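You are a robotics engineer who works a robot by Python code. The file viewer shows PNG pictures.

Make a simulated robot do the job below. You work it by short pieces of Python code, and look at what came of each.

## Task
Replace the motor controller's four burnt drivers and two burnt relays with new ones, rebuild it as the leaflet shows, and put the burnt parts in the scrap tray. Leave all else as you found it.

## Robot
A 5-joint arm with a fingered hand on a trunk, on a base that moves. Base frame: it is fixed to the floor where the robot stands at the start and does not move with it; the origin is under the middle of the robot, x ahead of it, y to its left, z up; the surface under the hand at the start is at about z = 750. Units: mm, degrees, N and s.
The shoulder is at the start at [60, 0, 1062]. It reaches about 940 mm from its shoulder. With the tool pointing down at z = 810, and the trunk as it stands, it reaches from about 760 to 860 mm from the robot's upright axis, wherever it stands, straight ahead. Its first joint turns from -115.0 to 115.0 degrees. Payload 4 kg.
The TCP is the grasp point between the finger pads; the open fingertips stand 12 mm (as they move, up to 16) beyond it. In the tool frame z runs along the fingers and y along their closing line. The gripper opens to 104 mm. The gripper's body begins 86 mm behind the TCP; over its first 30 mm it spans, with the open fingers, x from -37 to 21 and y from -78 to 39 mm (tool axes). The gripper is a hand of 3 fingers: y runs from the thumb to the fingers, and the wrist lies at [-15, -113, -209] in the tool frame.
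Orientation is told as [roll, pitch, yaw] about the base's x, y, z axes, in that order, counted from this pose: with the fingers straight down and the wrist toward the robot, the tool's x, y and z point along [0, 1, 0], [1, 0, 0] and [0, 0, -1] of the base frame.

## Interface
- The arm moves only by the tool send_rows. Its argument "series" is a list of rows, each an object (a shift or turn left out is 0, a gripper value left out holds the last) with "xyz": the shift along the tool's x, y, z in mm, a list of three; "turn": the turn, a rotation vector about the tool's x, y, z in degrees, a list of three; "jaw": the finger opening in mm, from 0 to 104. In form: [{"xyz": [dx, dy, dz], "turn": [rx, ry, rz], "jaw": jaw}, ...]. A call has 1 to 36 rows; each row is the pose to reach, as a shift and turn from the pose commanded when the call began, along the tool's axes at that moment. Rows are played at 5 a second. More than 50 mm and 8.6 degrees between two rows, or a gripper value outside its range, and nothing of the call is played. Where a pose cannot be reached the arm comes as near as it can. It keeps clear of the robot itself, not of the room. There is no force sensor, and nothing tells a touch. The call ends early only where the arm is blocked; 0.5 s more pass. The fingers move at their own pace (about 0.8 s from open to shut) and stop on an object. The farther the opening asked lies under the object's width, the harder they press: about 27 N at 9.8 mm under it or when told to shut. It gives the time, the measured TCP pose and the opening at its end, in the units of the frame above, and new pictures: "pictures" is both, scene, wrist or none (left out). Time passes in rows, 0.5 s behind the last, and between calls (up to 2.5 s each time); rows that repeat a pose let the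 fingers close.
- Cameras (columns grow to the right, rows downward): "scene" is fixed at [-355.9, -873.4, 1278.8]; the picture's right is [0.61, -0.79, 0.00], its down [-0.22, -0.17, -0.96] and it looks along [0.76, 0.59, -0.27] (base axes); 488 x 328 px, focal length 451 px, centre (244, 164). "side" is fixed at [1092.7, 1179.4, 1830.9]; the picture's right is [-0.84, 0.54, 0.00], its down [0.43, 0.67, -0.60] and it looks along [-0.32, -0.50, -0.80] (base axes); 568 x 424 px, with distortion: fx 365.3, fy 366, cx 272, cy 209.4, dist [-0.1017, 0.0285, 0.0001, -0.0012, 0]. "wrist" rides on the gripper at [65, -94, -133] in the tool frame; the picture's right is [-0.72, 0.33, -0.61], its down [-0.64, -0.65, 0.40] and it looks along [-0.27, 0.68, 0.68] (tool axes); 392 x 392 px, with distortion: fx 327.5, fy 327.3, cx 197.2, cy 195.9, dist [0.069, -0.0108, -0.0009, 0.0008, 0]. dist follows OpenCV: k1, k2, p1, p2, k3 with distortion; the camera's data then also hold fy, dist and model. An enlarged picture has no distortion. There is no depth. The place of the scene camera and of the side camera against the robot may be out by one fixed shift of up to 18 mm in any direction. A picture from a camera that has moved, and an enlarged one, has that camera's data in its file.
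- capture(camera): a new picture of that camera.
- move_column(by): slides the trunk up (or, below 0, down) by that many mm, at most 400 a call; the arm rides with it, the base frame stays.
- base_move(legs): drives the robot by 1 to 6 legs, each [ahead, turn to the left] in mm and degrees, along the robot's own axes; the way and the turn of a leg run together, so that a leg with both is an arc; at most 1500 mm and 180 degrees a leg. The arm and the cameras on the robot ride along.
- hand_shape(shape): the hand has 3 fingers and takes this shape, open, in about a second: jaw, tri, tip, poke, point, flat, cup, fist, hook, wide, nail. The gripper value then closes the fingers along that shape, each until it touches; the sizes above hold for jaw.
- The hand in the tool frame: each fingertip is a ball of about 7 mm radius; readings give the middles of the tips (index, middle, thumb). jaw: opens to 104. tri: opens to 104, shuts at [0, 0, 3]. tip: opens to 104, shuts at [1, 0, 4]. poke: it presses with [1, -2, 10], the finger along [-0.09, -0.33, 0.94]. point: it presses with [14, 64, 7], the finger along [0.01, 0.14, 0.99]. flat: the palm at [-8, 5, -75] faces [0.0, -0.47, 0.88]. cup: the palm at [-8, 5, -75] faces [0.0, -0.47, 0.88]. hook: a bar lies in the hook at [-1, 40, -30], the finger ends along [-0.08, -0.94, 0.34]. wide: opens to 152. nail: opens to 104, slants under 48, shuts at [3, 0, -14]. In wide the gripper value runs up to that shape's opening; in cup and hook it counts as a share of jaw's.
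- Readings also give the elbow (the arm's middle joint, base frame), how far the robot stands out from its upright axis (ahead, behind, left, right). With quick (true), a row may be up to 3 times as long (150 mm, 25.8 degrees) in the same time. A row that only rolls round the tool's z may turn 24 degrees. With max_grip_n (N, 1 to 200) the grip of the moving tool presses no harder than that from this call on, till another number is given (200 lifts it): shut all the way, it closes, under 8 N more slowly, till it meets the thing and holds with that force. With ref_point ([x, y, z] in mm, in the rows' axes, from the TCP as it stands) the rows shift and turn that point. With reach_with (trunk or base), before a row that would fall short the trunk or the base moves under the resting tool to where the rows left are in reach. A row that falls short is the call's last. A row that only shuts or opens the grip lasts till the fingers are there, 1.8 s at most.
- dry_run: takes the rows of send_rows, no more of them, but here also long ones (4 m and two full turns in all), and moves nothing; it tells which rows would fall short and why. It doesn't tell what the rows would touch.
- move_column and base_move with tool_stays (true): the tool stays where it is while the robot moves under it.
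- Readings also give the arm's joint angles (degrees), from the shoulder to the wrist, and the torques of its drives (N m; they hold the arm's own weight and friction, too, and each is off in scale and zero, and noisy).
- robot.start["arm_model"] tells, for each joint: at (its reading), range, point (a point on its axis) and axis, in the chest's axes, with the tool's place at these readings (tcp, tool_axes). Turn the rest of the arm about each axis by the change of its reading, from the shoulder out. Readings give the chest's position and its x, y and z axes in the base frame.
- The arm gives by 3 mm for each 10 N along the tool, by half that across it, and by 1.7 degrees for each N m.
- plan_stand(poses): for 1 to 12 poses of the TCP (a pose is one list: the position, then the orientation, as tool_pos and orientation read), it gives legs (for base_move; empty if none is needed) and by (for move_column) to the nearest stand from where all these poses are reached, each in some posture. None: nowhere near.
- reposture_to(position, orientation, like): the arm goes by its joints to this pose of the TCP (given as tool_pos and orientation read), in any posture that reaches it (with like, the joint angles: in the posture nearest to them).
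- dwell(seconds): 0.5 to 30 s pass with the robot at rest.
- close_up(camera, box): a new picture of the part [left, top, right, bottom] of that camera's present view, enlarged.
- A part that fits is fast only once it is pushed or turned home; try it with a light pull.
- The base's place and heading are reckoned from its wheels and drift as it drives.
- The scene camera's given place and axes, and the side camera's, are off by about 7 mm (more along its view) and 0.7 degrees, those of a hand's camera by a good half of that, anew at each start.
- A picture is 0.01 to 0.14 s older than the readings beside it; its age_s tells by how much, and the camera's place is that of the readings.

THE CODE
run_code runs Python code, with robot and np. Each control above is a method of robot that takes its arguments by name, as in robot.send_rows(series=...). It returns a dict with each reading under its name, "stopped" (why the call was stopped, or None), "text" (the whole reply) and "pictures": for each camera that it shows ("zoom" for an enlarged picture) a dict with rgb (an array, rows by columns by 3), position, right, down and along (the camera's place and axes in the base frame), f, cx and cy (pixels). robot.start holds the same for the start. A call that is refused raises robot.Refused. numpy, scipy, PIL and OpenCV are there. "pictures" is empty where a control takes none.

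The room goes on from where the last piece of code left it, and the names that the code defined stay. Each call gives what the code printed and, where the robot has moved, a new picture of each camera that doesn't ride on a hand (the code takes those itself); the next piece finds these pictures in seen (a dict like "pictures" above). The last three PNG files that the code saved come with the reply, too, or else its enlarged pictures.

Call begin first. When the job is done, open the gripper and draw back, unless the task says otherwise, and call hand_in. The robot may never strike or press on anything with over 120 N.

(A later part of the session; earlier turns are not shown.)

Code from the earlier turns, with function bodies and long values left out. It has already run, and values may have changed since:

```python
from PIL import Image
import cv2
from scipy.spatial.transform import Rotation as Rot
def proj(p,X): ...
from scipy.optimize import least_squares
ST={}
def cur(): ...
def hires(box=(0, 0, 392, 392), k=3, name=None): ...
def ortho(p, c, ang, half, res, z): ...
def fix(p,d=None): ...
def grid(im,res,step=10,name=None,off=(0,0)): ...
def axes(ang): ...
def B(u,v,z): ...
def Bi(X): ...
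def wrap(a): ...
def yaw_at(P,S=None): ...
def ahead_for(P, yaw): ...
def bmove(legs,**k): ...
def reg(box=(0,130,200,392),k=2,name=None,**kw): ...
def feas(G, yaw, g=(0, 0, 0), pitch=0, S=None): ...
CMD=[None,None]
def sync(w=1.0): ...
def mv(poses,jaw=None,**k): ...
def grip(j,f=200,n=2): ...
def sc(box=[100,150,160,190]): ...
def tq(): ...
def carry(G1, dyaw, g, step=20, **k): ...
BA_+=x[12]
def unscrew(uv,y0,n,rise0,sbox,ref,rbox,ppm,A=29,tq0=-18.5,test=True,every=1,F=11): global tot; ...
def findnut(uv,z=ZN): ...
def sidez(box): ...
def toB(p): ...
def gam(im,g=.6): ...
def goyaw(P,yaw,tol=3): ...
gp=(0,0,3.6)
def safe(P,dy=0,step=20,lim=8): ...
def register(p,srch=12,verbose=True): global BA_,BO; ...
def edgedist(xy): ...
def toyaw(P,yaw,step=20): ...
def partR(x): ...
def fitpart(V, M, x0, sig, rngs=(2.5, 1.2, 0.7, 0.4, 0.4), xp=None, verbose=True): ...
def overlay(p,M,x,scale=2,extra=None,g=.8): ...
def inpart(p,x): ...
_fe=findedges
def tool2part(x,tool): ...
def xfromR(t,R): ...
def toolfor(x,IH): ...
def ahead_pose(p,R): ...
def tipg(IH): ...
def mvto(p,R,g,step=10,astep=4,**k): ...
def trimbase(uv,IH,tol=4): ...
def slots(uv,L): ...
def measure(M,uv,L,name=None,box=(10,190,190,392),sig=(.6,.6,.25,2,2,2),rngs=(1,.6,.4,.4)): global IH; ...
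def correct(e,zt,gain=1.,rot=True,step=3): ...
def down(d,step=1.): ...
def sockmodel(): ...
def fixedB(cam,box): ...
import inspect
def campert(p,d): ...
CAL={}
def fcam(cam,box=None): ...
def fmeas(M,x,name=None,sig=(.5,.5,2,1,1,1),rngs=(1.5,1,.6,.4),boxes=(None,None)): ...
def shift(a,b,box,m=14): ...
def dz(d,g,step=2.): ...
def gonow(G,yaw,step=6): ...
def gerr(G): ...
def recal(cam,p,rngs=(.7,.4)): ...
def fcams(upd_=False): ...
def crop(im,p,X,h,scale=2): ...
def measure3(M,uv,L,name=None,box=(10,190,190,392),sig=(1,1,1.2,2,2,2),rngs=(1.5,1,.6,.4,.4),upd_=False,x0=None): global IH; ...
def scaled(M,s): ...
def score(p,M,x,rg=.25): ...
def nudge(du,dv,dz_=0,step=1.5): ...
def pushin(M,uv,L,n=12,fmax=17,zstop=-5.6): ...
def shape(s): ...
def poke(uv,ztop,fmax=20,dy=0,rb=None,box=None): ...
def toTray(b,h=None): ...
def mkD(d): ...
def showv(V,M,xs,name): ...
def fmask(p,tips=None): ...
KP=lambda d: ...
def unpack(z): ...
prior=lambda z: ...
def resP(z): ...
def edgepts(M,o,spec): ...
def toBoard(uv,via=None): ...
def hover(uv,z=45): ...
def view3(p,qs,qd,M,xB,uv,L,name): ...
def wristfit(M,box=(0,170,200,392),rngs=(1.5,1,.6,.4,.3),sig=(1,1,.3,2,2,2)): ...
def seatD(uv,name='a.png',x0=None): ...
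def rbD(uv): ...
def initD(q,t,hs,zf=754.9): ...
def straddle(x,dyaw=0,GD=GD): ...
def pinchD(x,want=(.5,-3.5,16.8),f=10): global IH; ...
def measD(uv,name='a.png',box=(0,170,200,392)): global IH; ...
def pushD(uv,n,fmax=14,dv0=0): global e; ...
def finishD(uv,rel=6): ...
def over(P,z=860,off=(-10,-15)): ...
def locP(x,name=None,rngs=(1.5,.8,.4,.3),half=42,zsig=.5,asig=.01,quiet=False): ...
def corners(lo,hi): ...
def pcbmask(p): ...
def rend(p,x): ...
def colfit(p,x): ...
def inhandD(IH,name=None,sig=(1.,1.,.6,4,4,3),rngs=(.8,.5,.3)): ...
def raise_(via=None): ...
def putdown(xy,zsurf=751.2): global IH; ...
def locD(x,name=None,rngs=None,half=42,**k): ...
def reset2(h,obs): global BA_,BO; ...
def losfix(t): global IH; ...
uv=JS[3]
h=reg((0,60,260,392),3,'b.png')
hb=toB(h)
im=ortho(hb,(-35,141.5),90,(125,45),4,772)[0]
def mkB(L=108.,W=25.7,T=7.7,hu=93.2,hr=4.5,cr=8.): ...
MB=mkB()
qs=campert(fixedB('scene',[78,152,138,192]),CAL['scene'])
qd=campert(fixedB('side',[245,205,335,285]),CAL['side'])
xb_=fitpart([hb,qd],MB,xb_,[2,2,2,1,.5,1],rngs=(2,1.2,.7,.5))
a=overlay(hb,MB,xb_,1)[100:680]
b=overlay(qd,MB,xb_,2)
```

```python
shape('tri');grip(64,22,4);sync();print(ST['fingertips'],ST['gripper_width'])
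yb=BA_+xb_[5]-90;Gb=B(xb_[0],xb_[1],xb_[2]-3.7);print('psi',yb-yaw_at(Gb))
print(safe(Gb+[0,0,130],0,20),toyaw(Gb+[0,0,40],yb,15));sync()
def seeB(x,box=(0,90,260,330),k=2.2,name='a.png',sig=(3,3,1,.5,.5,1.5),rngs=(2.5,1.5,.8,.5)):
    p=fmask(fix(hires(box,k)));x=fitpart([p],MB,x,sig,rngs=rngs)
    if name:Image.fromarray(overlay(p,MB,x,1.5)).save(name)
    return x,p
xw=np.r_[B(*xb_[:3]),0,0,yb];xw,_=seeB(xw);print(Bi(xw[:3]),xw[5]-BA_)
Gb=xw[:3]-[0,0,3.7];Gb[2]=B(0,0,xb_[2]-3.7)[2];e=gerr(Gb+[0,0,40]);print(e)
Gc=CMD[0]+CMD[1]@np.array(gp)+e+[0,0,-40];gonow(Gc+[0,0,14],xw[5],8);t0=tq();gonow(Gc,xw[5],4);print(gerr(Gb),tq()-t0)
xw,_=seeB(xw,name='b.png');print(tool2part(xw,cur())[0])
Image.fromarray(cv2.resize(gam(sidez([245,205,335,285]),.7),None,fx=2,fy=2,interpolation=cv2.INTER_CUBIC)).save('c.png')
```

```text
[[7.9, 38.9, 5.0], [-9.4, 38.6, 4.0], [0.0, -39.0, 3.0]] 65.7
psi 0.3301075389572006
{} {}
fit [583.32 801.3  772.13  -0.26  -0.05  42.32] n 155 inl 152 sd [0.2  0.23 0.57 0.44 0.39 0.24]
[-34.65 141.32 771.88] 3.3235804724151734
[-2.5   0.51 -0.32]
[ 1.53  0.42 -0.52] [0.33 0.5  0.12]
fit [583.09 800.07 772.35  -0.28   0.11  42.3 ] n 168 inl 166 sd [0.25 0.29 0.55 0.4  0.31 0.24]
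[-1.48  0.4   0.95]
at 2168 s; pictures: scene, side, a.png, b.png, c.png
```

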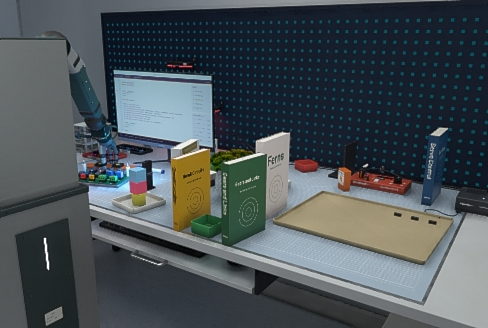

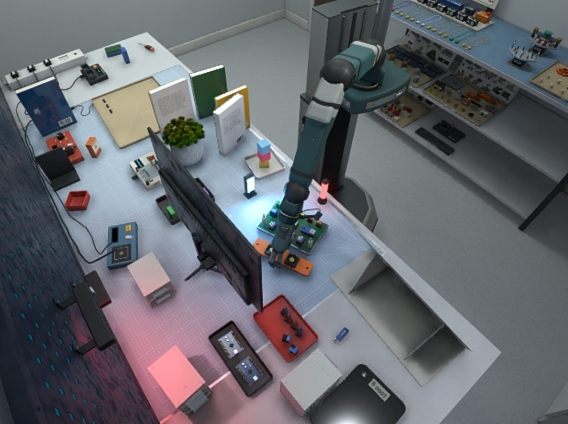

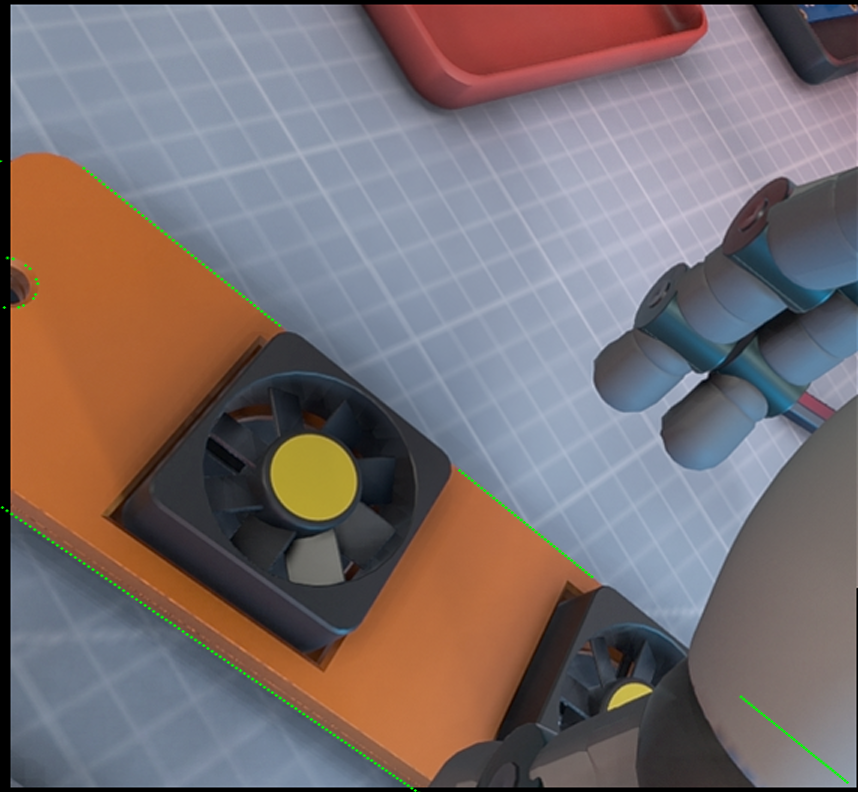

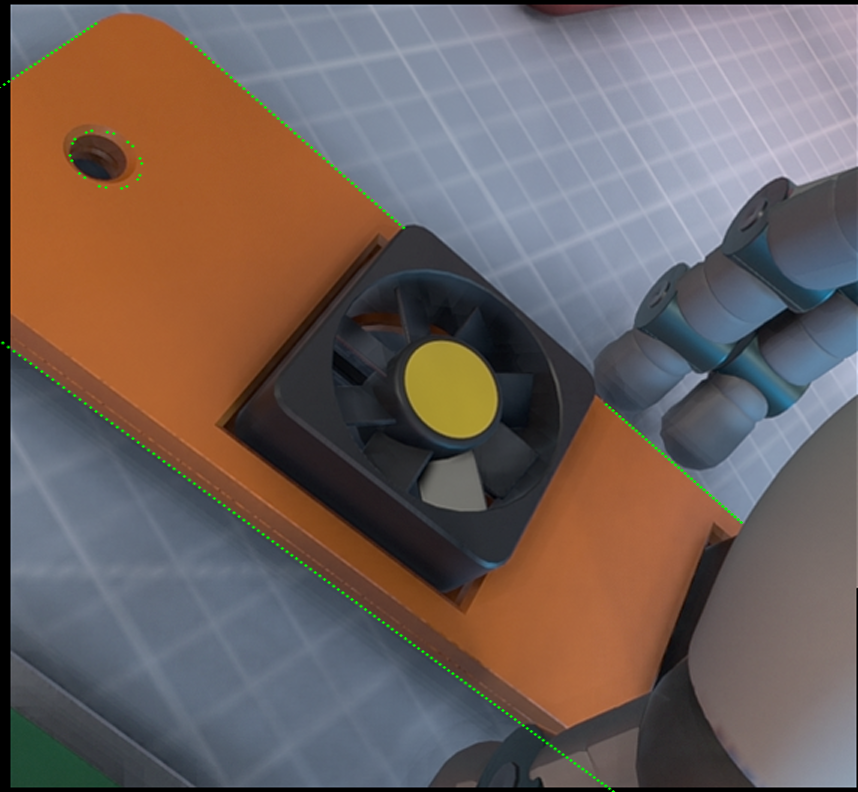

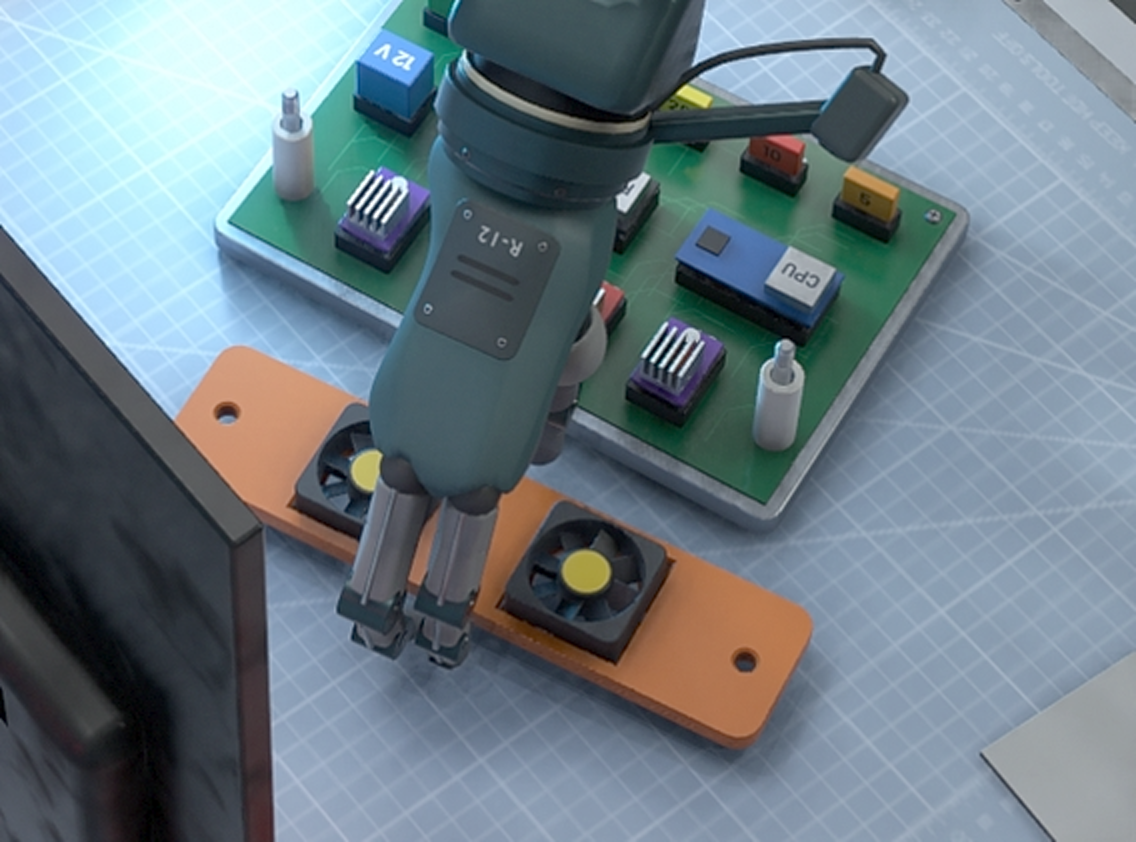

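```python
MB['edges']=[E for E in MB['edges'] if not(abs(E[2][0])==1 and E[5])]
xw,_=seeB(xw,name=None,rngs=(1.5,.8,.5));t=tool2part(xw,cur())[0];print(t)
mvto(CMD[0]+cur()[1]@(t-[-.3,0,0.]),CMD[1],gp,2)
grip(0,22,4);print(ST['gripper_width'],ST['fingertips'])
xw,p=seeB(xw,name=None,sig=(2,2,.7,1.5,1,1.5),rngs=(1.5,.8,.5));IH=tool2part(xw,cur());print(IH[0]);t0=tq()
mvto(CMD[0]+[0,0,8],CMD[1],gp,2)
def inhandB(name='a.png'):
    global IH
    P_,R_=cur();x=xfromR(P_+R_@IH[0],R_@IH[1]);x,p=seeB(x,name=name,sig=(1,1,.4,2,1.5,1.5),rngs=(1.5,.8,.5));IH=tool2part(x,cur());print('  IH',IH[0],np.degrees(Rot.from_matrix(IH[1]@np.diag([-1,1,-1])).as_rotvec()));return x
xw=inhandB();print(tq()-t0)
Image.fromarray(cv2.resize(gam(sc([78,152,138,192]),.7),None,fx=2,fy=2,interpolation=cv2.INTER_CUBIC)).save('c.png')
```

```text
fit [583.18 799.98 772.38  -0.3    0.13  42.34] n 151 inl 150 sd [0.28 0.3  0.58 0.43 0.36 0.28]
[-1.61  0.4   0.93]
43.3 [[9.0, 28.8, 4.0], [-8.9, 28.7, 3.7], [-0.4, -32.4, 3.5]]
fit [582.96 799.23 772.2   -1.32   0.1   41.16] n 50 inl 43 sd [0.34 0.41 0.65 0.77 0.68 0.48]
[-0.88 -0.18 -0.19]
fit [583.41 800.71 780.69  -0.83   0.58  41.15] n 50 inl 46 sd [0.36 0.33 0.38 0.77 0.99 0.73]
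  IH [-0.82 -0.73 -0.18] [0.52 0.89 1.35]
[-0.37 -0.02 -0.06]
at 2172 s; pictures: scene, side, a.png, c.png
```

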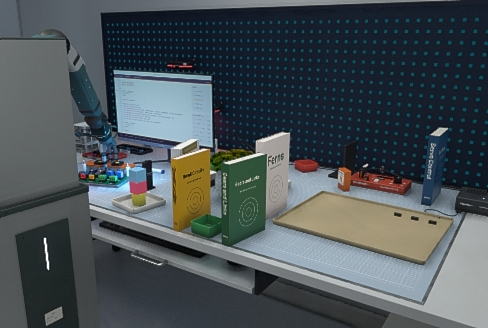

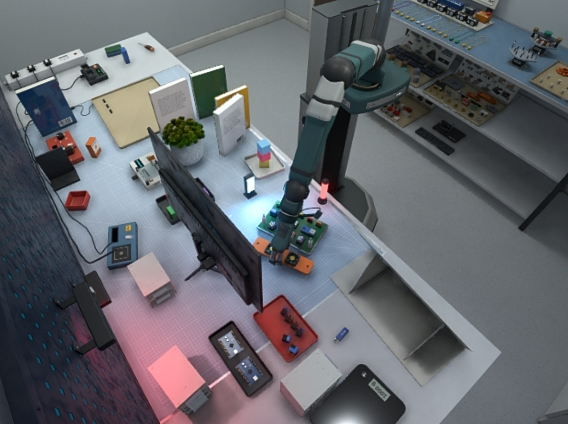

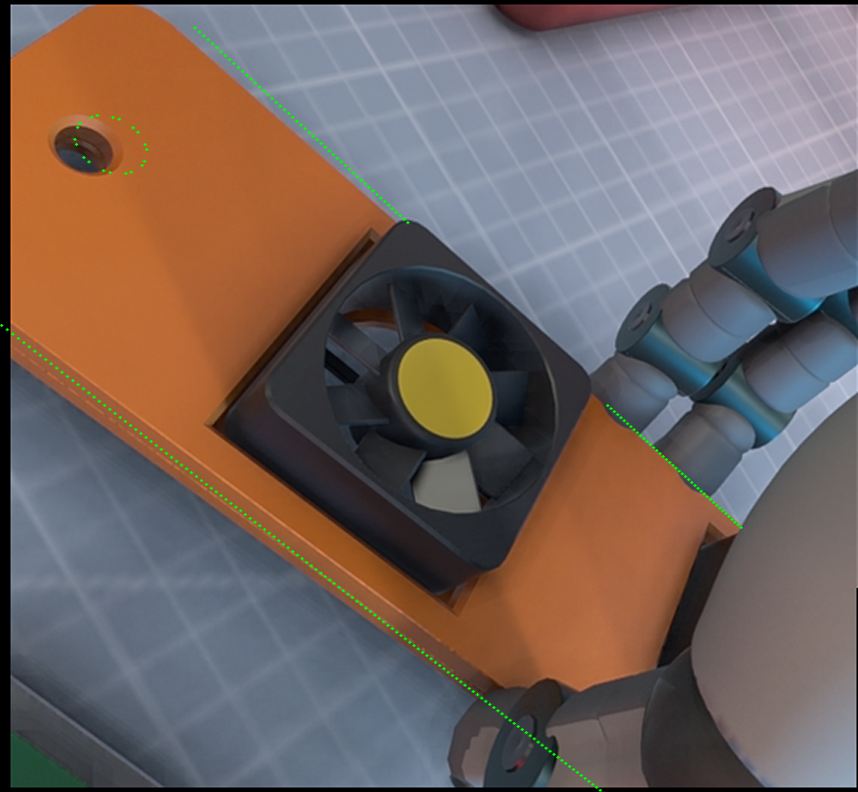

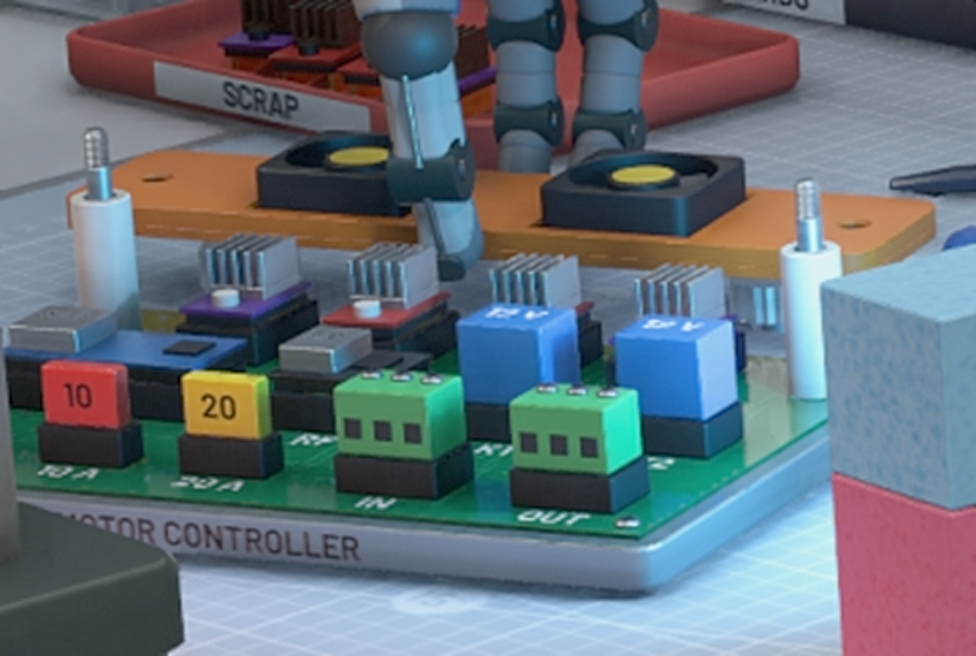

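```python
POST=np.array([(-93.4,53.3,817.4),(93,53.5,817.4)])
SB2=[78,152,138,192];DB2=[245,205,335,285]
print('scene',proj(qs,POST)*2+.5,'side',proj(qd,POST)*2+.5)
for nm,q_,X in(('s',qs,POST),('d',qd,POST)):
    ims=[]
    for Pq in X:
        u,v=proj(q_,Pq)[0];M=np.array([[12,0,192-12*u],[0,12,192-12*v]]);im=cv2.warpAffine(gam(np.asarray(q_['rgb']),.8),M,(384,384),flags=cv2.INTER_CUBIC)
        c=np.array([[2.7*np.cos(a),2.7*np.sin(a),0] for a in np.linspace(0,6.283,30)])+Pq;cv2.polylines(im,[((proj(q_,c)-[u,v])*12+192).astype('i4')],True,(255,0,0),1)
        c=np.array([[3*np.cos(a),3*np.sin(a),-16.7] for a in np.linspace(0,6.283,30)])+Pq;cv2.polylines(im,[((proj(q_,c)-[u,v])*12+192).astype('i4')],True,(255,0,0),1);ims.append(im)
    globals()['im_'+nm]=np.hstack(ims)
Image.fromarray(np.vstack([im_s,im_d])).save('a.png')
mvto(CMD[0]+[0,0,68],CMD[1],gp,8);carry(B(0,54,838),BA_-yaw_at(B(0,54,0)),gp,10);print(Bi(cur()[0]),ST['orientation'],ST['gripper_width'])
Image.fromarray(cv2.resize(gam(sidez([245,195,335,265]),.7),None,fx=2,fy=2,interpolation=cv2.INTER_CUBIC)).save('c.png');h=reg((0,90,260,392),2.2,'b.png',nmin=2,srch=6)
```

```text
scene [[ 96.6  129.92]
 [807.39 180.26]] side [[782.48 342.91]
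 [287.87  91.87]]
[ -1.77  53.04 841.36] [0.0, 0.1, 39.2] 43.1
reg n=5 err med 0.01 max 0.03 BO [495.61 685.85  -1.06] ang 39.03 tilt [-0.06  0.02] TCP [ -1.63  52.54 842.66] ori [-0.04  0.15  0.17]
at 2176 s; pictures: scene, side, a.png, c.png, b.png
```

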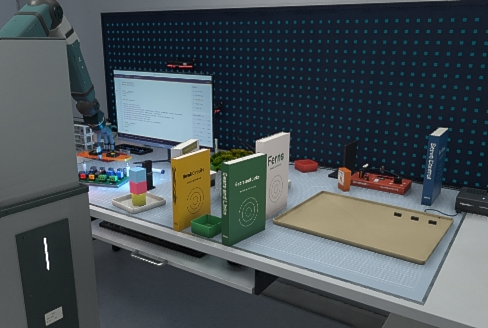

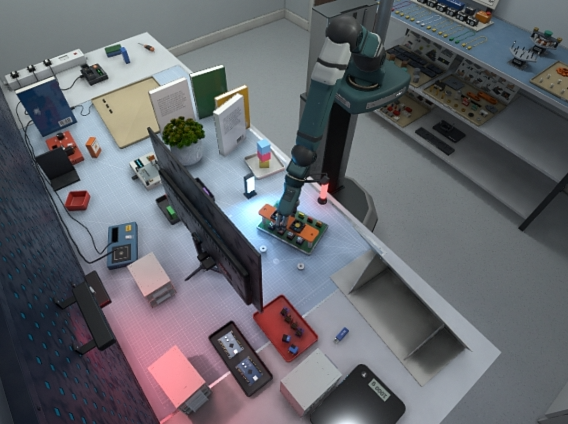

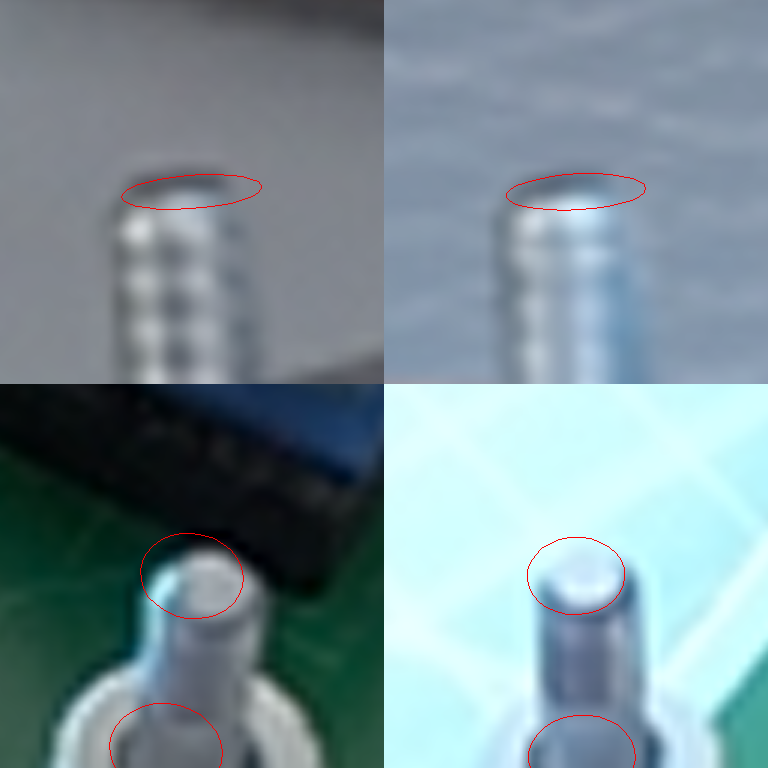

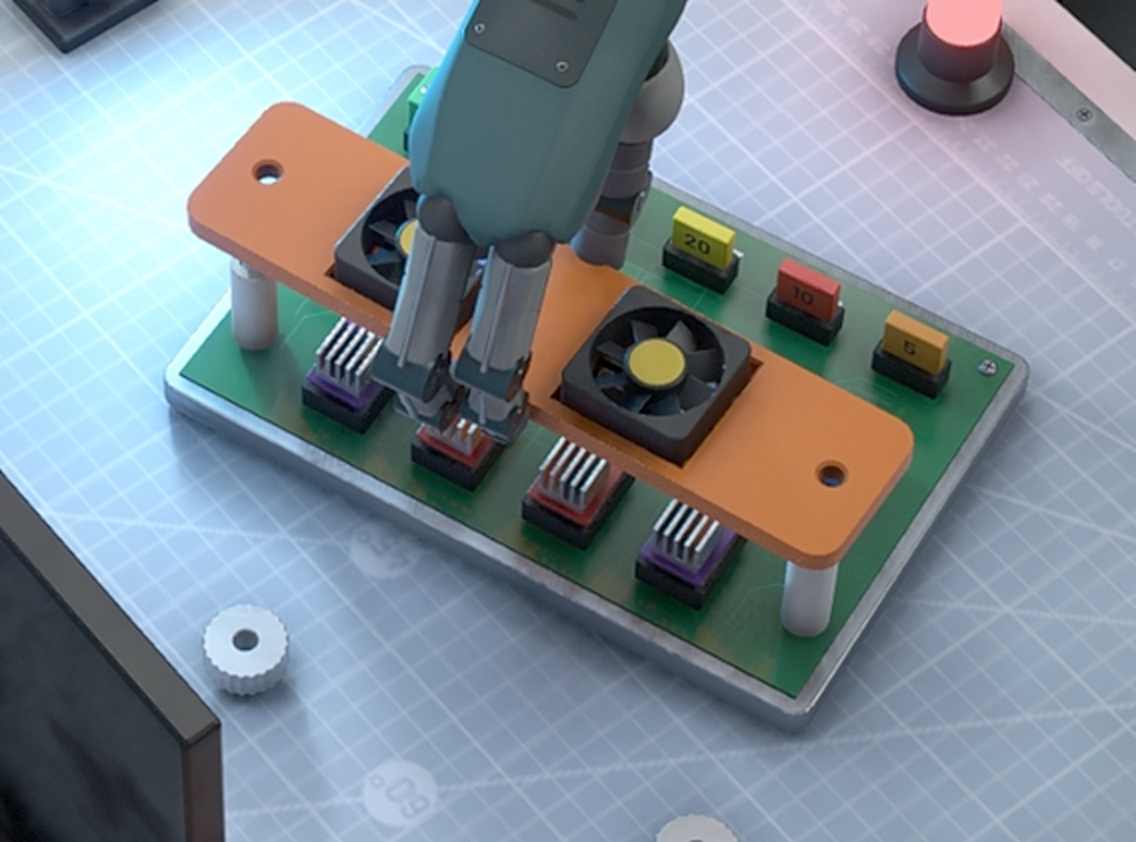

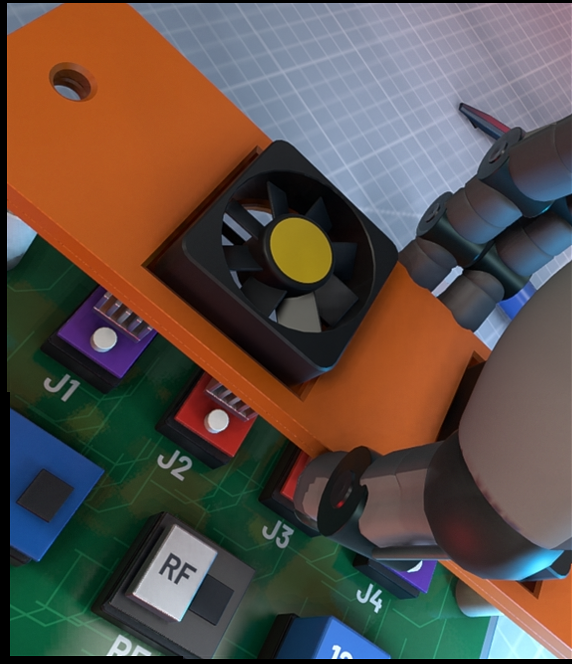

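```python
for cam,q_,off in(('scene',qs,np.array([[-14,0],[-13,0]])/12),('side',qd,np.array([[20,14],[12,7]])/12)):
    U=proj(q_,POST)+off;raw=fixedB(cam,SB2 if cam=='scene' else DB2);d0=CAL[cam].copy()
    s=least_squares(lambda t:np.r_[(proj(campert(raw,d0+t),POST)-U).ravel()/.2,t[:3]/.15,t[3:]/[1.5,1.5,.3]],np.zeros(6));CAL[cam]=d0+s.x;print(cam,s.x,s.fun[:4]*.2)
SB3=[76,142,136,182];DB3=[245,195,335,265]
HOLES=np.array([(-93.2,0,0),(93.2,0,0.)])
def camsB():
    h=register(hires((0,90,260,392),2.2),4,verbose=False,nmin=2);hb=toB(fmask(h,[[0,0,0],[0,0,0],ST['fingertips'][2]]))
    return h,hb,campert(fixedB('scene',SB3),CAL['scene']),campert(fixedB('side',DB3),CAL['side'])
h,hb,qs,qd=camsB()
def rpt(x):
    X=HOLES@partR(x).T+x[:3];return np.r_[(proj(qd,X)-np.array([[832,474],[267,172]])/2+.25).ravel(),(proj(hb,X[:1])-[73,82]).ravel()/2,(x[3:5]-0)/.5,(x[2]-842.7)/1]
xb_=least_squares(rpt,np.r_[0,53,842,0,0,90.]).x;print(xb_)
def viewB(hb,qs,qd,x,name):
    X=HOLES@partR(x).T+x[:3];ims=[]
    for q_,Xs,k in((hb,X[:1],4),(qd,X,8),(qs,X,6)):
        for Pq,Pp in zip(Xs,POST):
            u,v=proj(q_,Pq)[0];M=np.array([[k,0,160-k*u],[0,k,160-k*v]]);im=cv2.warpAffine(gam(np.asarray(q_['rgb']),.7),M,(320,320),flags=cv2.INTER_CUBIC)
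            ci=lambda r:np.array([[r*np.cos(a),r*np.sin(a),0] for a in np.linspace(0,6.283,30)])
            cv2.polylines(im,[((proj(q_,ci(4.5)@partR(x).T+Pq)-[u,v])*k+160).astype('i4')],True,(0,255,0),1)
            cv2.polylines(im,[((proj(q_,ci(2.7)+Pp)-[u,v])*k+160).astype('i4')],True,(255,0,255),1);ims.append(im)
    Image.fromarray(np.vstack([np.hstack(ims[:3]),np.hstack([ims[0]*0]+ims[3:])])).save(name)
def measB(x0=None,name='a.png'):
    global IH
    h,hb,qs,qd=camsB();P_,R_=h['tool']
    if x0 is None: x=xfromR(P_+R_@IH[0],R_@IH[1]);x0=np.r_[Bi(x[:3]),x[3],x[4],90+wrap(x[5]-BA_)]
    x=fitpart([hb,qd,qs],MB,x0,(1,1,1,1,.7,.7),rngs=(1.2,.8,.5,.4),verbose=False)
    IH=tool2part(np.r_[B(*x[:3]),x[3],x[4],x[5]-90+BA_],(P_,R_));X=(HOLES-[0,0,7.7])@partR(x).T+x[:3]
    print('  x',x,'| hole mouths rel. post tops L',X[0]-POST[0],'R',X[1]-POST[1],'| sc %.2f %.2f %.2f'%tuple(score(q,MB,x,.4) for q in(hb,qd,qs)),'tq',tq())
    if name:viewB(hb,qs,qd,x,name)
    return x
xb_=measB(xb_)
```

```text
scene [-0.   -0.   -0.02  0.47  0.21 -0.02] [ 0.01  0.   -0.01  0.  ]
side [-0.02  0.16 -0.06  1.   -0.2  -0.12] [-0.2  -0.11  0.2   0.13]
[ -3.34  53.21 842.86  -0.     0.51  87.99]
  x [ -3.16  52.95 842.86  -0.27   0.68  87.96] | hole mouths rel. post tops L [-2.99  2.93 18.87] R [-3.12 -3.9  16.66] | sc 0.16 0.41 0.14 tq [-18.25  -5.16  -0.6 ]
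at 2176 s; pictures: a.png
```

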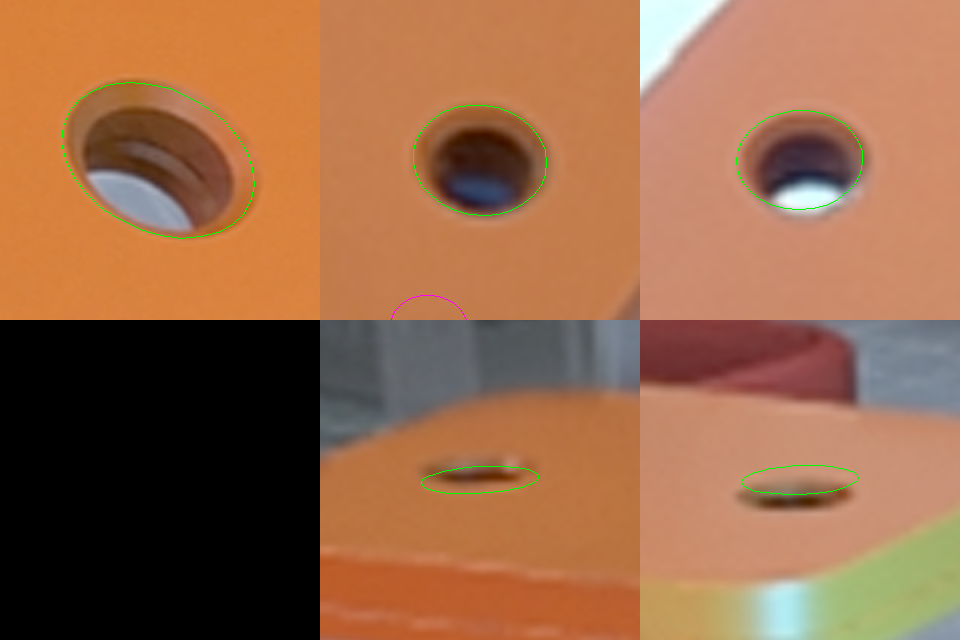

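```python
MH=dict(MB);MH['edges']=[E for E in MB['edges'] if not E[5]];MH['boxes']=[]
MH1=dict(MH);MH1['edges']=[(E[0]-[-93.2,0,0],E[1]-[-93.2,0,0],*E[2:]) for E in MH['edges'][:10]]
def holeuv(q_,X,R,scene=False):
    u0=proj(q_,X)[0]
    if scene:
        g=np.asarray(q_['rgb'])[...,0].astype('f4');u,v=int(round(u0[0])),int(round(u0[1]))
        for it in range(2):
            w=g[v-6:v+7,u-13:u+14];wt=np.clip(np.median(w)-w-18,0,None);yy,xx=np.mgrid[v-6:v+7,u-13:u+14];c=np.array([(wt*xx).sum(),(wt*yy).sum()])/max(wt.sum(),1e-6)
            if wt.sum()<30:return None
            u,v=int(round(c[0])),int(round(c[1]))
        return c+[0,.2]
    # dark bore first, then the chamfer's rim
    Xc=X.copy();k=6;g=ortho(q_,Xc,90,(9,9),k,Xc[2])[0][...,0].astype('f4');g=np.abs(g-np.median(g))+np.abs((lambda a:a-np.median(a))(ortho(q_,Xc,90,(9,9),k,Xc[2])[0][...,2].astype('f4')))
    yy,xx=np.mgrid[-24:25,-24:25];disk=(np.hypot(xx,yy)<3.5*k).astype('f4');c=cv2.filter2D(np.clip(g,0,45),-1,disk);y,x=np.unravel_index(c.argmax(),c.shape)
    Xc=Xc+[(x-54)/k,-(y-54)/k,0]
    for rg in(.8,.5):
        P_,U,N,w,ppm=_fe(q_,MH1,R,Xc,rg)
        if len(P_)<8:break
        s=least_squares(lambda t:(lambda e:e/(1+e**2)**.25)(((proj(q_,P_@R.T+Xc+[t[0],t[1],0])-U)*N).sum(1)/ppm/.15),[0,0]);Xc=Xc+[*s.x,0]
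    return proj(q_,Xc)[0]
def measB(x0=None,name='a.png'):
    global IH
    h,hb,qs,qd=camsB();P_,R_=h['tool']
    if x0 is None: x=xfromR(P_+R_@IH[0],R_@IH[1]);x0=np.r_[Bi(x[:3]),x[3],x[4],90+wrap(x[5]-BA_)]
    R=partR(x0);X=HOLES@R.T+x0[:3];ob=[(hb,0,holeuv(hb,X[0],R),.8)]+[(qd,i,holeuv(qd,X[i],R),.4) for i in(0,1)]+[(qs,i,holeuv(qs,X[i],R,True),.5) for i in(0,1)];ob=[o for o in ob if o[2] is not None]
    f=lambda x:np.r_[np.concatenate([(proj(q_,HOLES[i]@partR(x).T+x[:3])[0]-u)/s for q_,i,u,s in ob]),(x-x0)/[5,5,3,.3,3,3]]
    s=least_squares(f,x0,loss='soft_l1');x=s.x
    IH=tool2part(np.r_[B(*x[:3]),x[3],x[4],x[5]-90+BA_],(P_,R_));X=(HOLES-[0,0,7.7])@partR(x).T+x[:3]
    print('  x',x,'| mouths L',X[0]-POST[0],'R',X[1]-POST[1],'| res',np.abs(s.fun[:-6]).max().round(1),len(ob),'tq',tq(),'w',ST['gripper_width'])
    if name:viewB(hb,qs,qd,x,name)
    return x
xb_[3]=0;xb_=measB(xb_,None);xb_=measB(xb_)
def seatB(dz): return np.r_[B(-.2,53.4,808.4+dz),0,0,BA_+.06]
print('ahead',ahead_pose(*toolfor(seatB(20),IH)))
```

```text
x [ -3.88  53.23 841.91  -0.     1.05  87.99] | mouths L [-3.75  3.2  18.52] R [-3.89 -3.53 15.1 ] | res 3.1 5 tq [-18.25  -5.16  -0.6 ] w 43.1
  x [ -3.95  53.31 841.92  -0.     1.06  87.97] | mouths L [-3.81  3.31 18.56] R [-3.96 -3.48 15.09] | res 2.3 5 tq [-18.25  -5.16  -0.6 ] w 43.1
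ahead -9.268279570876311
at 2176 s; pictures: a.png
```

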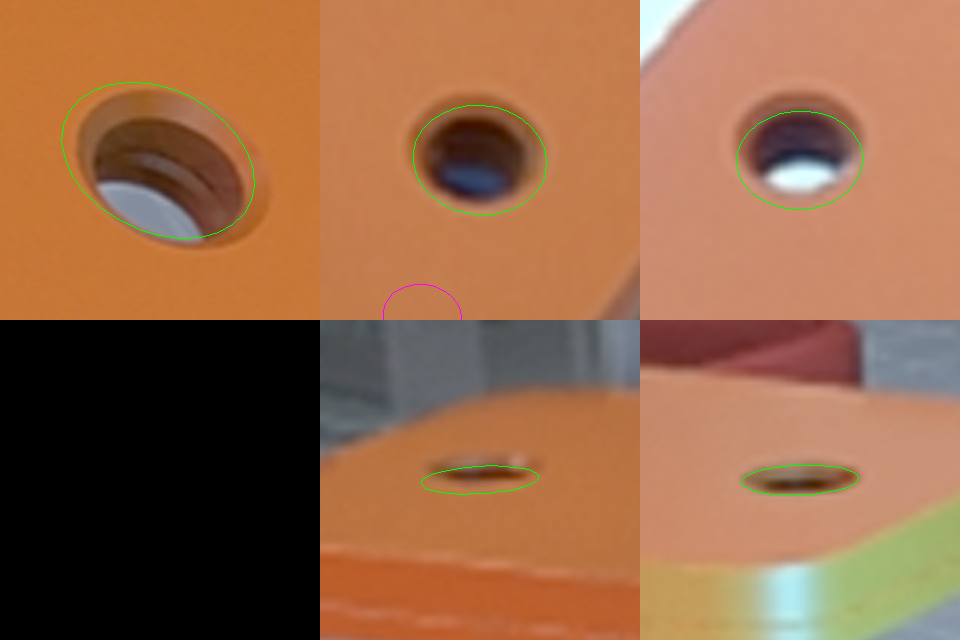

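```python
h,hb,qs,qd=camsB();x1=np.array([-3.16,52.95,842.86,-0.27,0.68,87.96]);X1=HOLES@partR(x1).T+x1[:3]
def patch(q_,u,hw,k=4):
    M=np.array([[k,0,hw[0]*k-k*u[0]],[0,k,hw[1]*k-k*u[1]]]);return cv2.warpAffine(np.asarray(q_['rgb']).astype('f4'),M,(2*hw[0]*k+1,2*hw[1]*k+1),flags=cv2.INTER_CUBIC)
TH={('w',0):patch(hb,proj(hb,X1[0])[0]+np.array([0,-1])/4,(30,26)),('d',0):patch(qd,proj(qd,X1[0])[0]+np.array([2,1])/8,(11,10)),('d',1):patch(qd,proj(qd,X1[1])[0]+np.array([4,2])/8,(11,10)),
    ('s',0):patch(qs,proj(qs,X1[0])[0]+np.array([-1,-8])/6,(14,6)),('s',1):patch(qs,proj(qs,X1[1])[0]+np.array([-3,14])/6,(14,6))}
def track(q_,key,X,m):
    T=TH[key];hw=((T.shape[1]-1)//8,(T.shape[0]-1)//8);u0=proj(q_,X)[0];I=patch(q_,u0,(hw[0]+m,hw[1]+m));c=cv2.matchTemplate(I,T,cv2.TM_CCOEFF_NORMED);_,mx,_,(a,b)=cv2.minMaxLoc(c)
    return u0+np.array([a-4*m,b-4*m])/4,mx
def measB(x0=None,name='a.png'):
    global IH
    h,hb,qs,qd=camsB();P_,R_=h['tool']
    if x0 is None: x=xfromR(P_+R_@IH[0],R_@IH[1]);x0=np.r_[Bi(x[:3]),x[3],x[4],90+wrap(x[5]-BA_)]
    X=HOLES@partR(x0).T+x0[:3];ob=[]
    for c,q_,i,m,s in[('w',hb,0,16,.8),('d',qd,0,7,.35),('d',qd,1,7,.35),('s',qs,0,7,.5),('s',qs,1,7,.5)]:
        u,mx=track(q_,(c,i),X[i],m)
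        if mx>.6:ob.append((q_,i,u,s,round(mx,2)))
    f=lambda x:np.r_[np.concatenate([(proj(q_,HOLES[i]@partR(x).T+x[:3])[0]-u)/s for q_,i,u,s,_ in ob]),(x-x0)/[5,5,3,.3,3,3]]
    s=least_squares(f,x0,loss='soft_l1');x=s.x
    IH=tool2part(np.r_[B(*x[:3]),x[3],x[4],x[5]-90+BA_],(P_,R_));X=(HOLES-[0,0,7.7])@partR(x).T+x[:3]
    print('  x',x,'| mouths L',X[0]-POST[0],'R',X[1]-POST[1],'| res',np.abs(s.fun[:-6]).max().round(1),[o[4] for o in ob],'tq',tq(),'w',ST['gripper_width'])
    if name:viewB(hb,qs,qd,x,name)
    return x
xb_=measB(x1);print('ahead',ahead_pose(*toolfor(seatB(20),IH)))
```

```text
x [ -3.23  52.69 842.49  -0.27   1.    87.79] | mouths L [-3.08  2.96 19.03] R [-3.25 -4.44 15.76] | res 1.8 [1.0, 1.0, 1.0, 0.99, 1.0] tq [-18.25  -5.16  -0.6 ] w 43.1
ahead -11.514486073059334
at 2176 s; pictures: a.png
```

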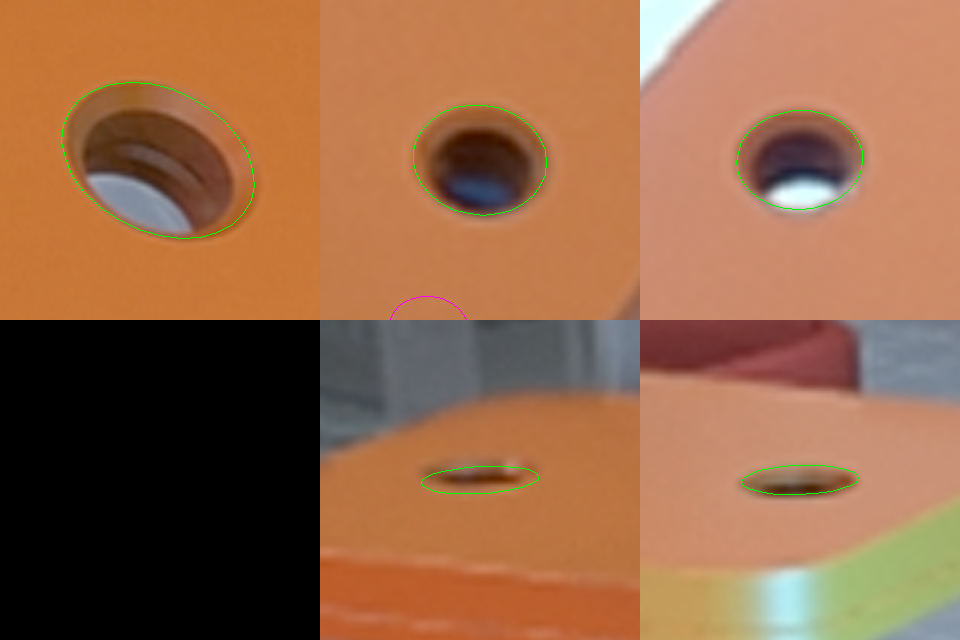

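```python
gB=lambda:IH[0]+IH[1]@np.array([0,0,-7.7])
def corrB(x,dz,gain=1.,rot=True,step=3):
    # move the bridge by its measured error (applied to the commanded pose)
    e1,e2=axes(BA_);g=gB();tgt=np.array([-.2,53.4,808.4+dz]);d=tgt-x[:3];d[:2]*=gain;G=CMD[0]+CMD[1]@g+d[0]*e1+d[1]*e2+[0,0,d[2]];R=CMD[1]
    if rot:R=partR([0,0,0,0,0,BA_+.06])@partR([0,0,0,x[3]*gain,x[4]*gain,BA_+.06+(x[5]-90.06)*gain]).T@R
    mvto(G-R@g,R,g,step)
bmove([[ahead_pose(*toolfor(seatB(30),IH)),0]]);sync();print('ahead',ahead_pose(*toolfor(seatB(30),IH)))
reg((0,90,260,392),2.2,None,nmin=2,srch=6)
mvto(*toolfor(seatB(29),IH),gB(),4);xb_=measB(None,None)
corrB(xb_,22);xb_=measB()
```

```text
ahead -3.2221086445392624
reg n=6 err med 0.02 max 0.04 BO [494.98 686.83  -0.25] ang 39.00 tilt [-0.05  0.  ] TCP [  7.89  48.32 842.55] ori [-0.04  0.23  0.2 ]
  x [  0.83  53.07 837.17  -0.26  -0.92  93.39] | mouths L [ 1.33 -5.78 10.57] R [ 0.98  5.05 13.57] | res 1.6 [0.99, 0.99, 0.96, 0.99] tq [-18.57  -4.93  -0.63] w 42.3
  x [  0.14  52.49 831.49   0.1    0.88  90.58] | mouths L [ 0.24 -1.75  7.83] R [ 0.21 -0.06  4.95] | res 1.2 [0.96, 0.98, 0.99, 0.98, 0.98] tq [-18.61  -4.67  -0.66] w 42.2
at 2179 s; pictures: scene, side, a.png
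```

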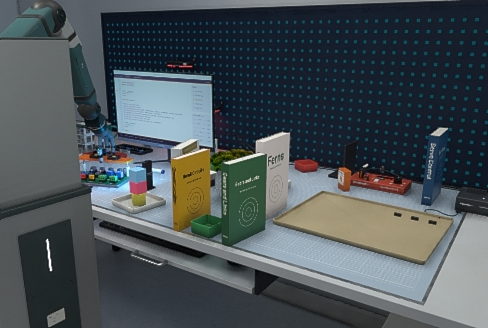

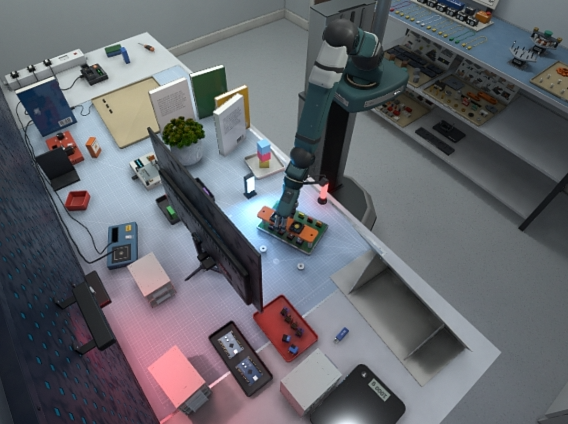

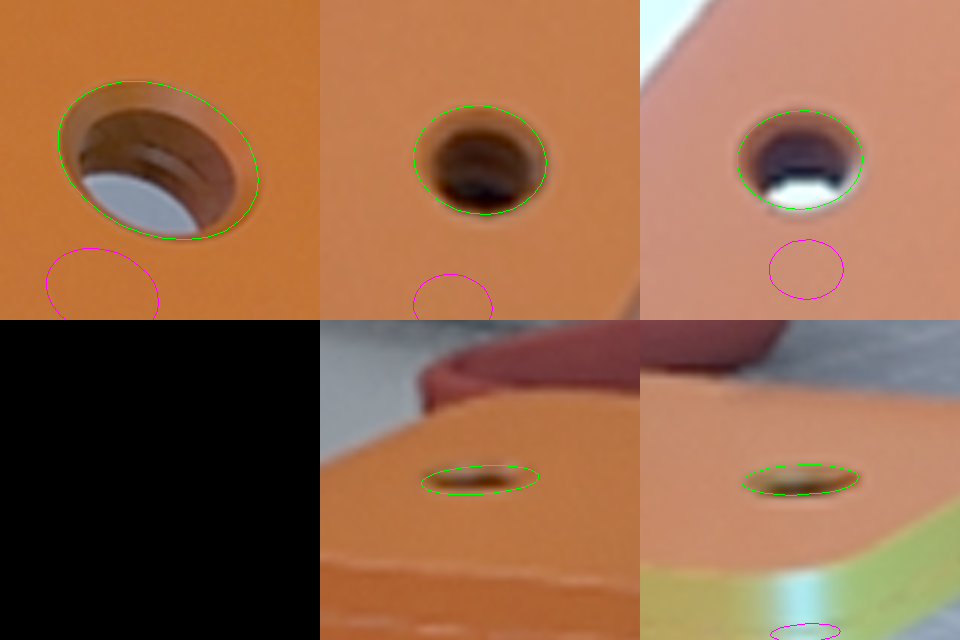

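```python
print('ahead',ahead_pose(*toolfor(seatB(20),IH)))
def corrY(x,dz,gain=1.):
    e1,e2=axes(BA_);g=gB();d=np.array([-.2,53.4,808.4+dz])-x[:3];d[:2]*=gain;G=CMD[0]+CMD[1]@g+d[0]*e1+d[1]*e2+[0,0,d[2]]
    ty=np.degrees(np.arctan2(CMD[1][1,1],CMD[1][0,1]))-(x[5]-90.06)*gain;mv([feas(G,ty,g)[:2]]*2)
for k in range(4):
    corrY(xb_,20.3,.9);xb_=measB();X=(HOLES-[0,0,7.7])@partR(xb_).T+xb_[:3]-POST
    if np.abs(X[:,:2]).max()<.6:break
```

```text
ahead 19.861028904762836
  x [ -0.91  53.58 828.94   0.     0.88  88.58] | mouths L [-0.78  2.6   5.27] R [-0.86 -2.24  2.42] | res 1.2 [0.97, 0.97, 0.98, 0.98, 0.98] tq [-18.66  -4.84  -0.7 ] w 42.1
  x [ -0.51  53.69 828.4   -0.24   0.01  89.85] | mouths L [-0.31  0.61  3.31] R [-0.31 -0.09  3.29] | res 1.4 [0.98, 0.98, 0.99, 0.96, 0.97] tq [-18.57  -4.91  -0.64] w 42.1
  x [ -0.24  52.77 828.94  -0.25  -0.03  89.86] | mouths L [-0.04 -0.33  3.79] R [-0.04 -1.    3.9 ] | res 1.4 [0.97, 0.98, 0.98, 0.97, 0.96] tq [-18.76  -4.75  -0.62] w 42.1
  x [  0.43  53.42 828.88  -0.23   0.06  90.58] | mouths L [ 0.63 -0.86  3.88] R [0.62 0.83 3.69] | res 1.3 [0.97, 0.98, 0.98, 0.96, 0.96] tq [-18.34  -4.93  -0.69] w 42.5
at 2182 s; pictures: scene, side, a.png
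```

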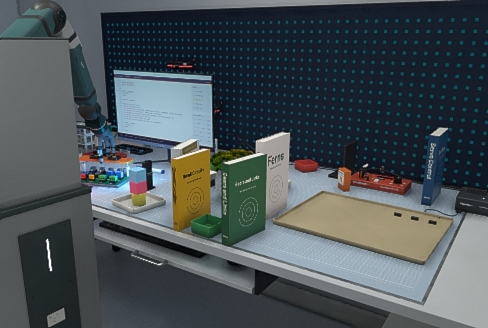

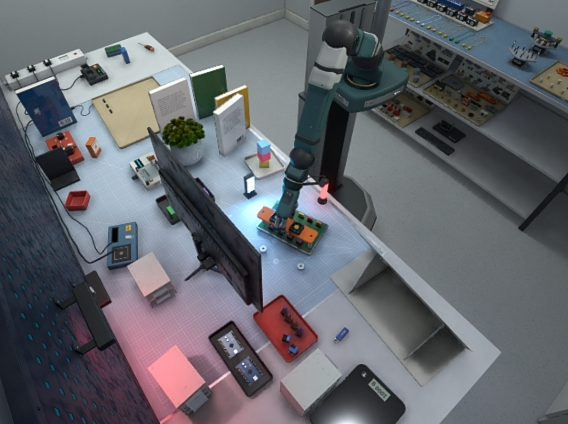

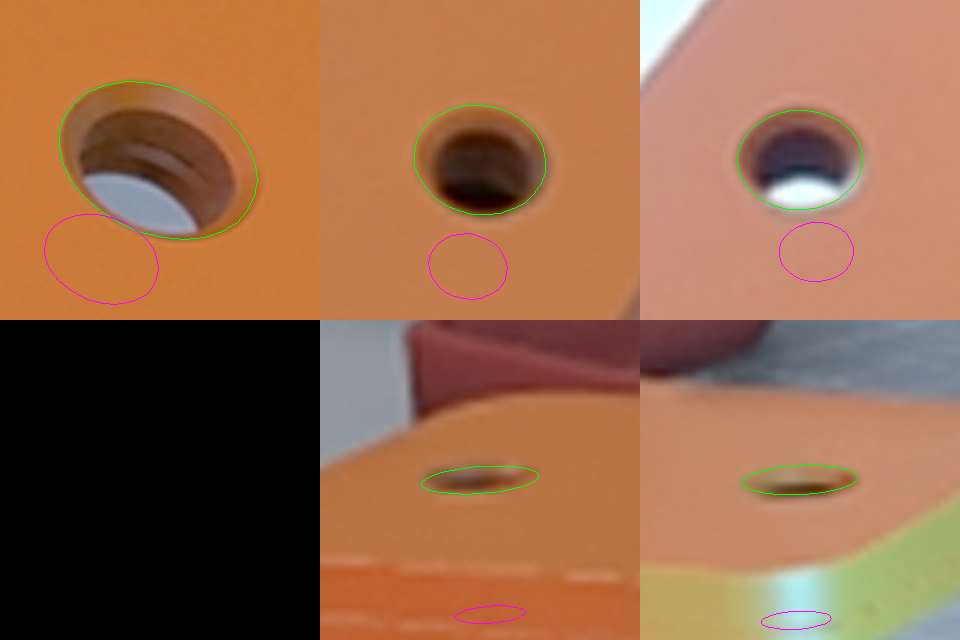

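```python
t0=np.array([-18.6,-4.85,-.65])
corrY(xb_,17.9,.6);xb_=measB(None,None)
for k in range(4):
    X=(HOLES-[0,0,7.7])@partR(xb_).T+xb_[:3]-POST
    corrY(xb_,xb_[2]-808.4-1.6,.4);F=(tq()[0]-t0[0])/.58;print('F %.1f'%F,end='');xb_=measB()
    if F>4 or abs(xb_[4])>1.3:break
```

```text
x [  0.59  53.02 825.28  -0.23   0.08  90.56] | mouths L [ 0.78 -1.22  0.31] R [0.78 0.39 0.06] | res 1.2 [0.93, 0.98, 0.98, 0.98, 0.97] tq [-18.56  -4.6   -0.7 ] w 42.5
F 0.1  x [  0.49  52.94 823.98  -0.36   0.44  89.96] | mouths L [ 0.64 -0.34 -0.4 ] R [ 0.63 -0.68 -1.84] | res 1.3 [0.95, 0.98, 0.95, 0.97, 0.98] tq [-18.53  -4.97  -0.7 ] w 42.5
F -0.2  x [ -0.72  53.71 822.23  -0.42   0.27  90.08] | mouths L [-0.55  0.22 -2.44] R [-0.55  0.29 -3.31] | res 3.6 [0.94, 0.94, 0.83, 0.97, 0.94] tq [-18.74  -4.94  -0.72] w 42.5
F -0.2  x [ -0.77  54.32 820.54  -0.4    0.77  90.37] | mouths L [-0.66  0.37 -3.31] R [-0.68  1.36 -5.81] | res 0.7 [0.94, 0.89, 0.97, 0.94] tq [-18.73  -5.    -0.75] w 42.5
F -0.2  x [ -0.63  53.65 818.    -0.41   0.71  90.38] | mouths L [-0.52 -0.32 -5.94] R [-0.54  0.7  -8.26] | res 0.1 [0.83, 0.6, 0.97] tq [-18.71  -4.55  -0.68] w 42.5
at 2185 s; pictures: scene, side, a.png
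```

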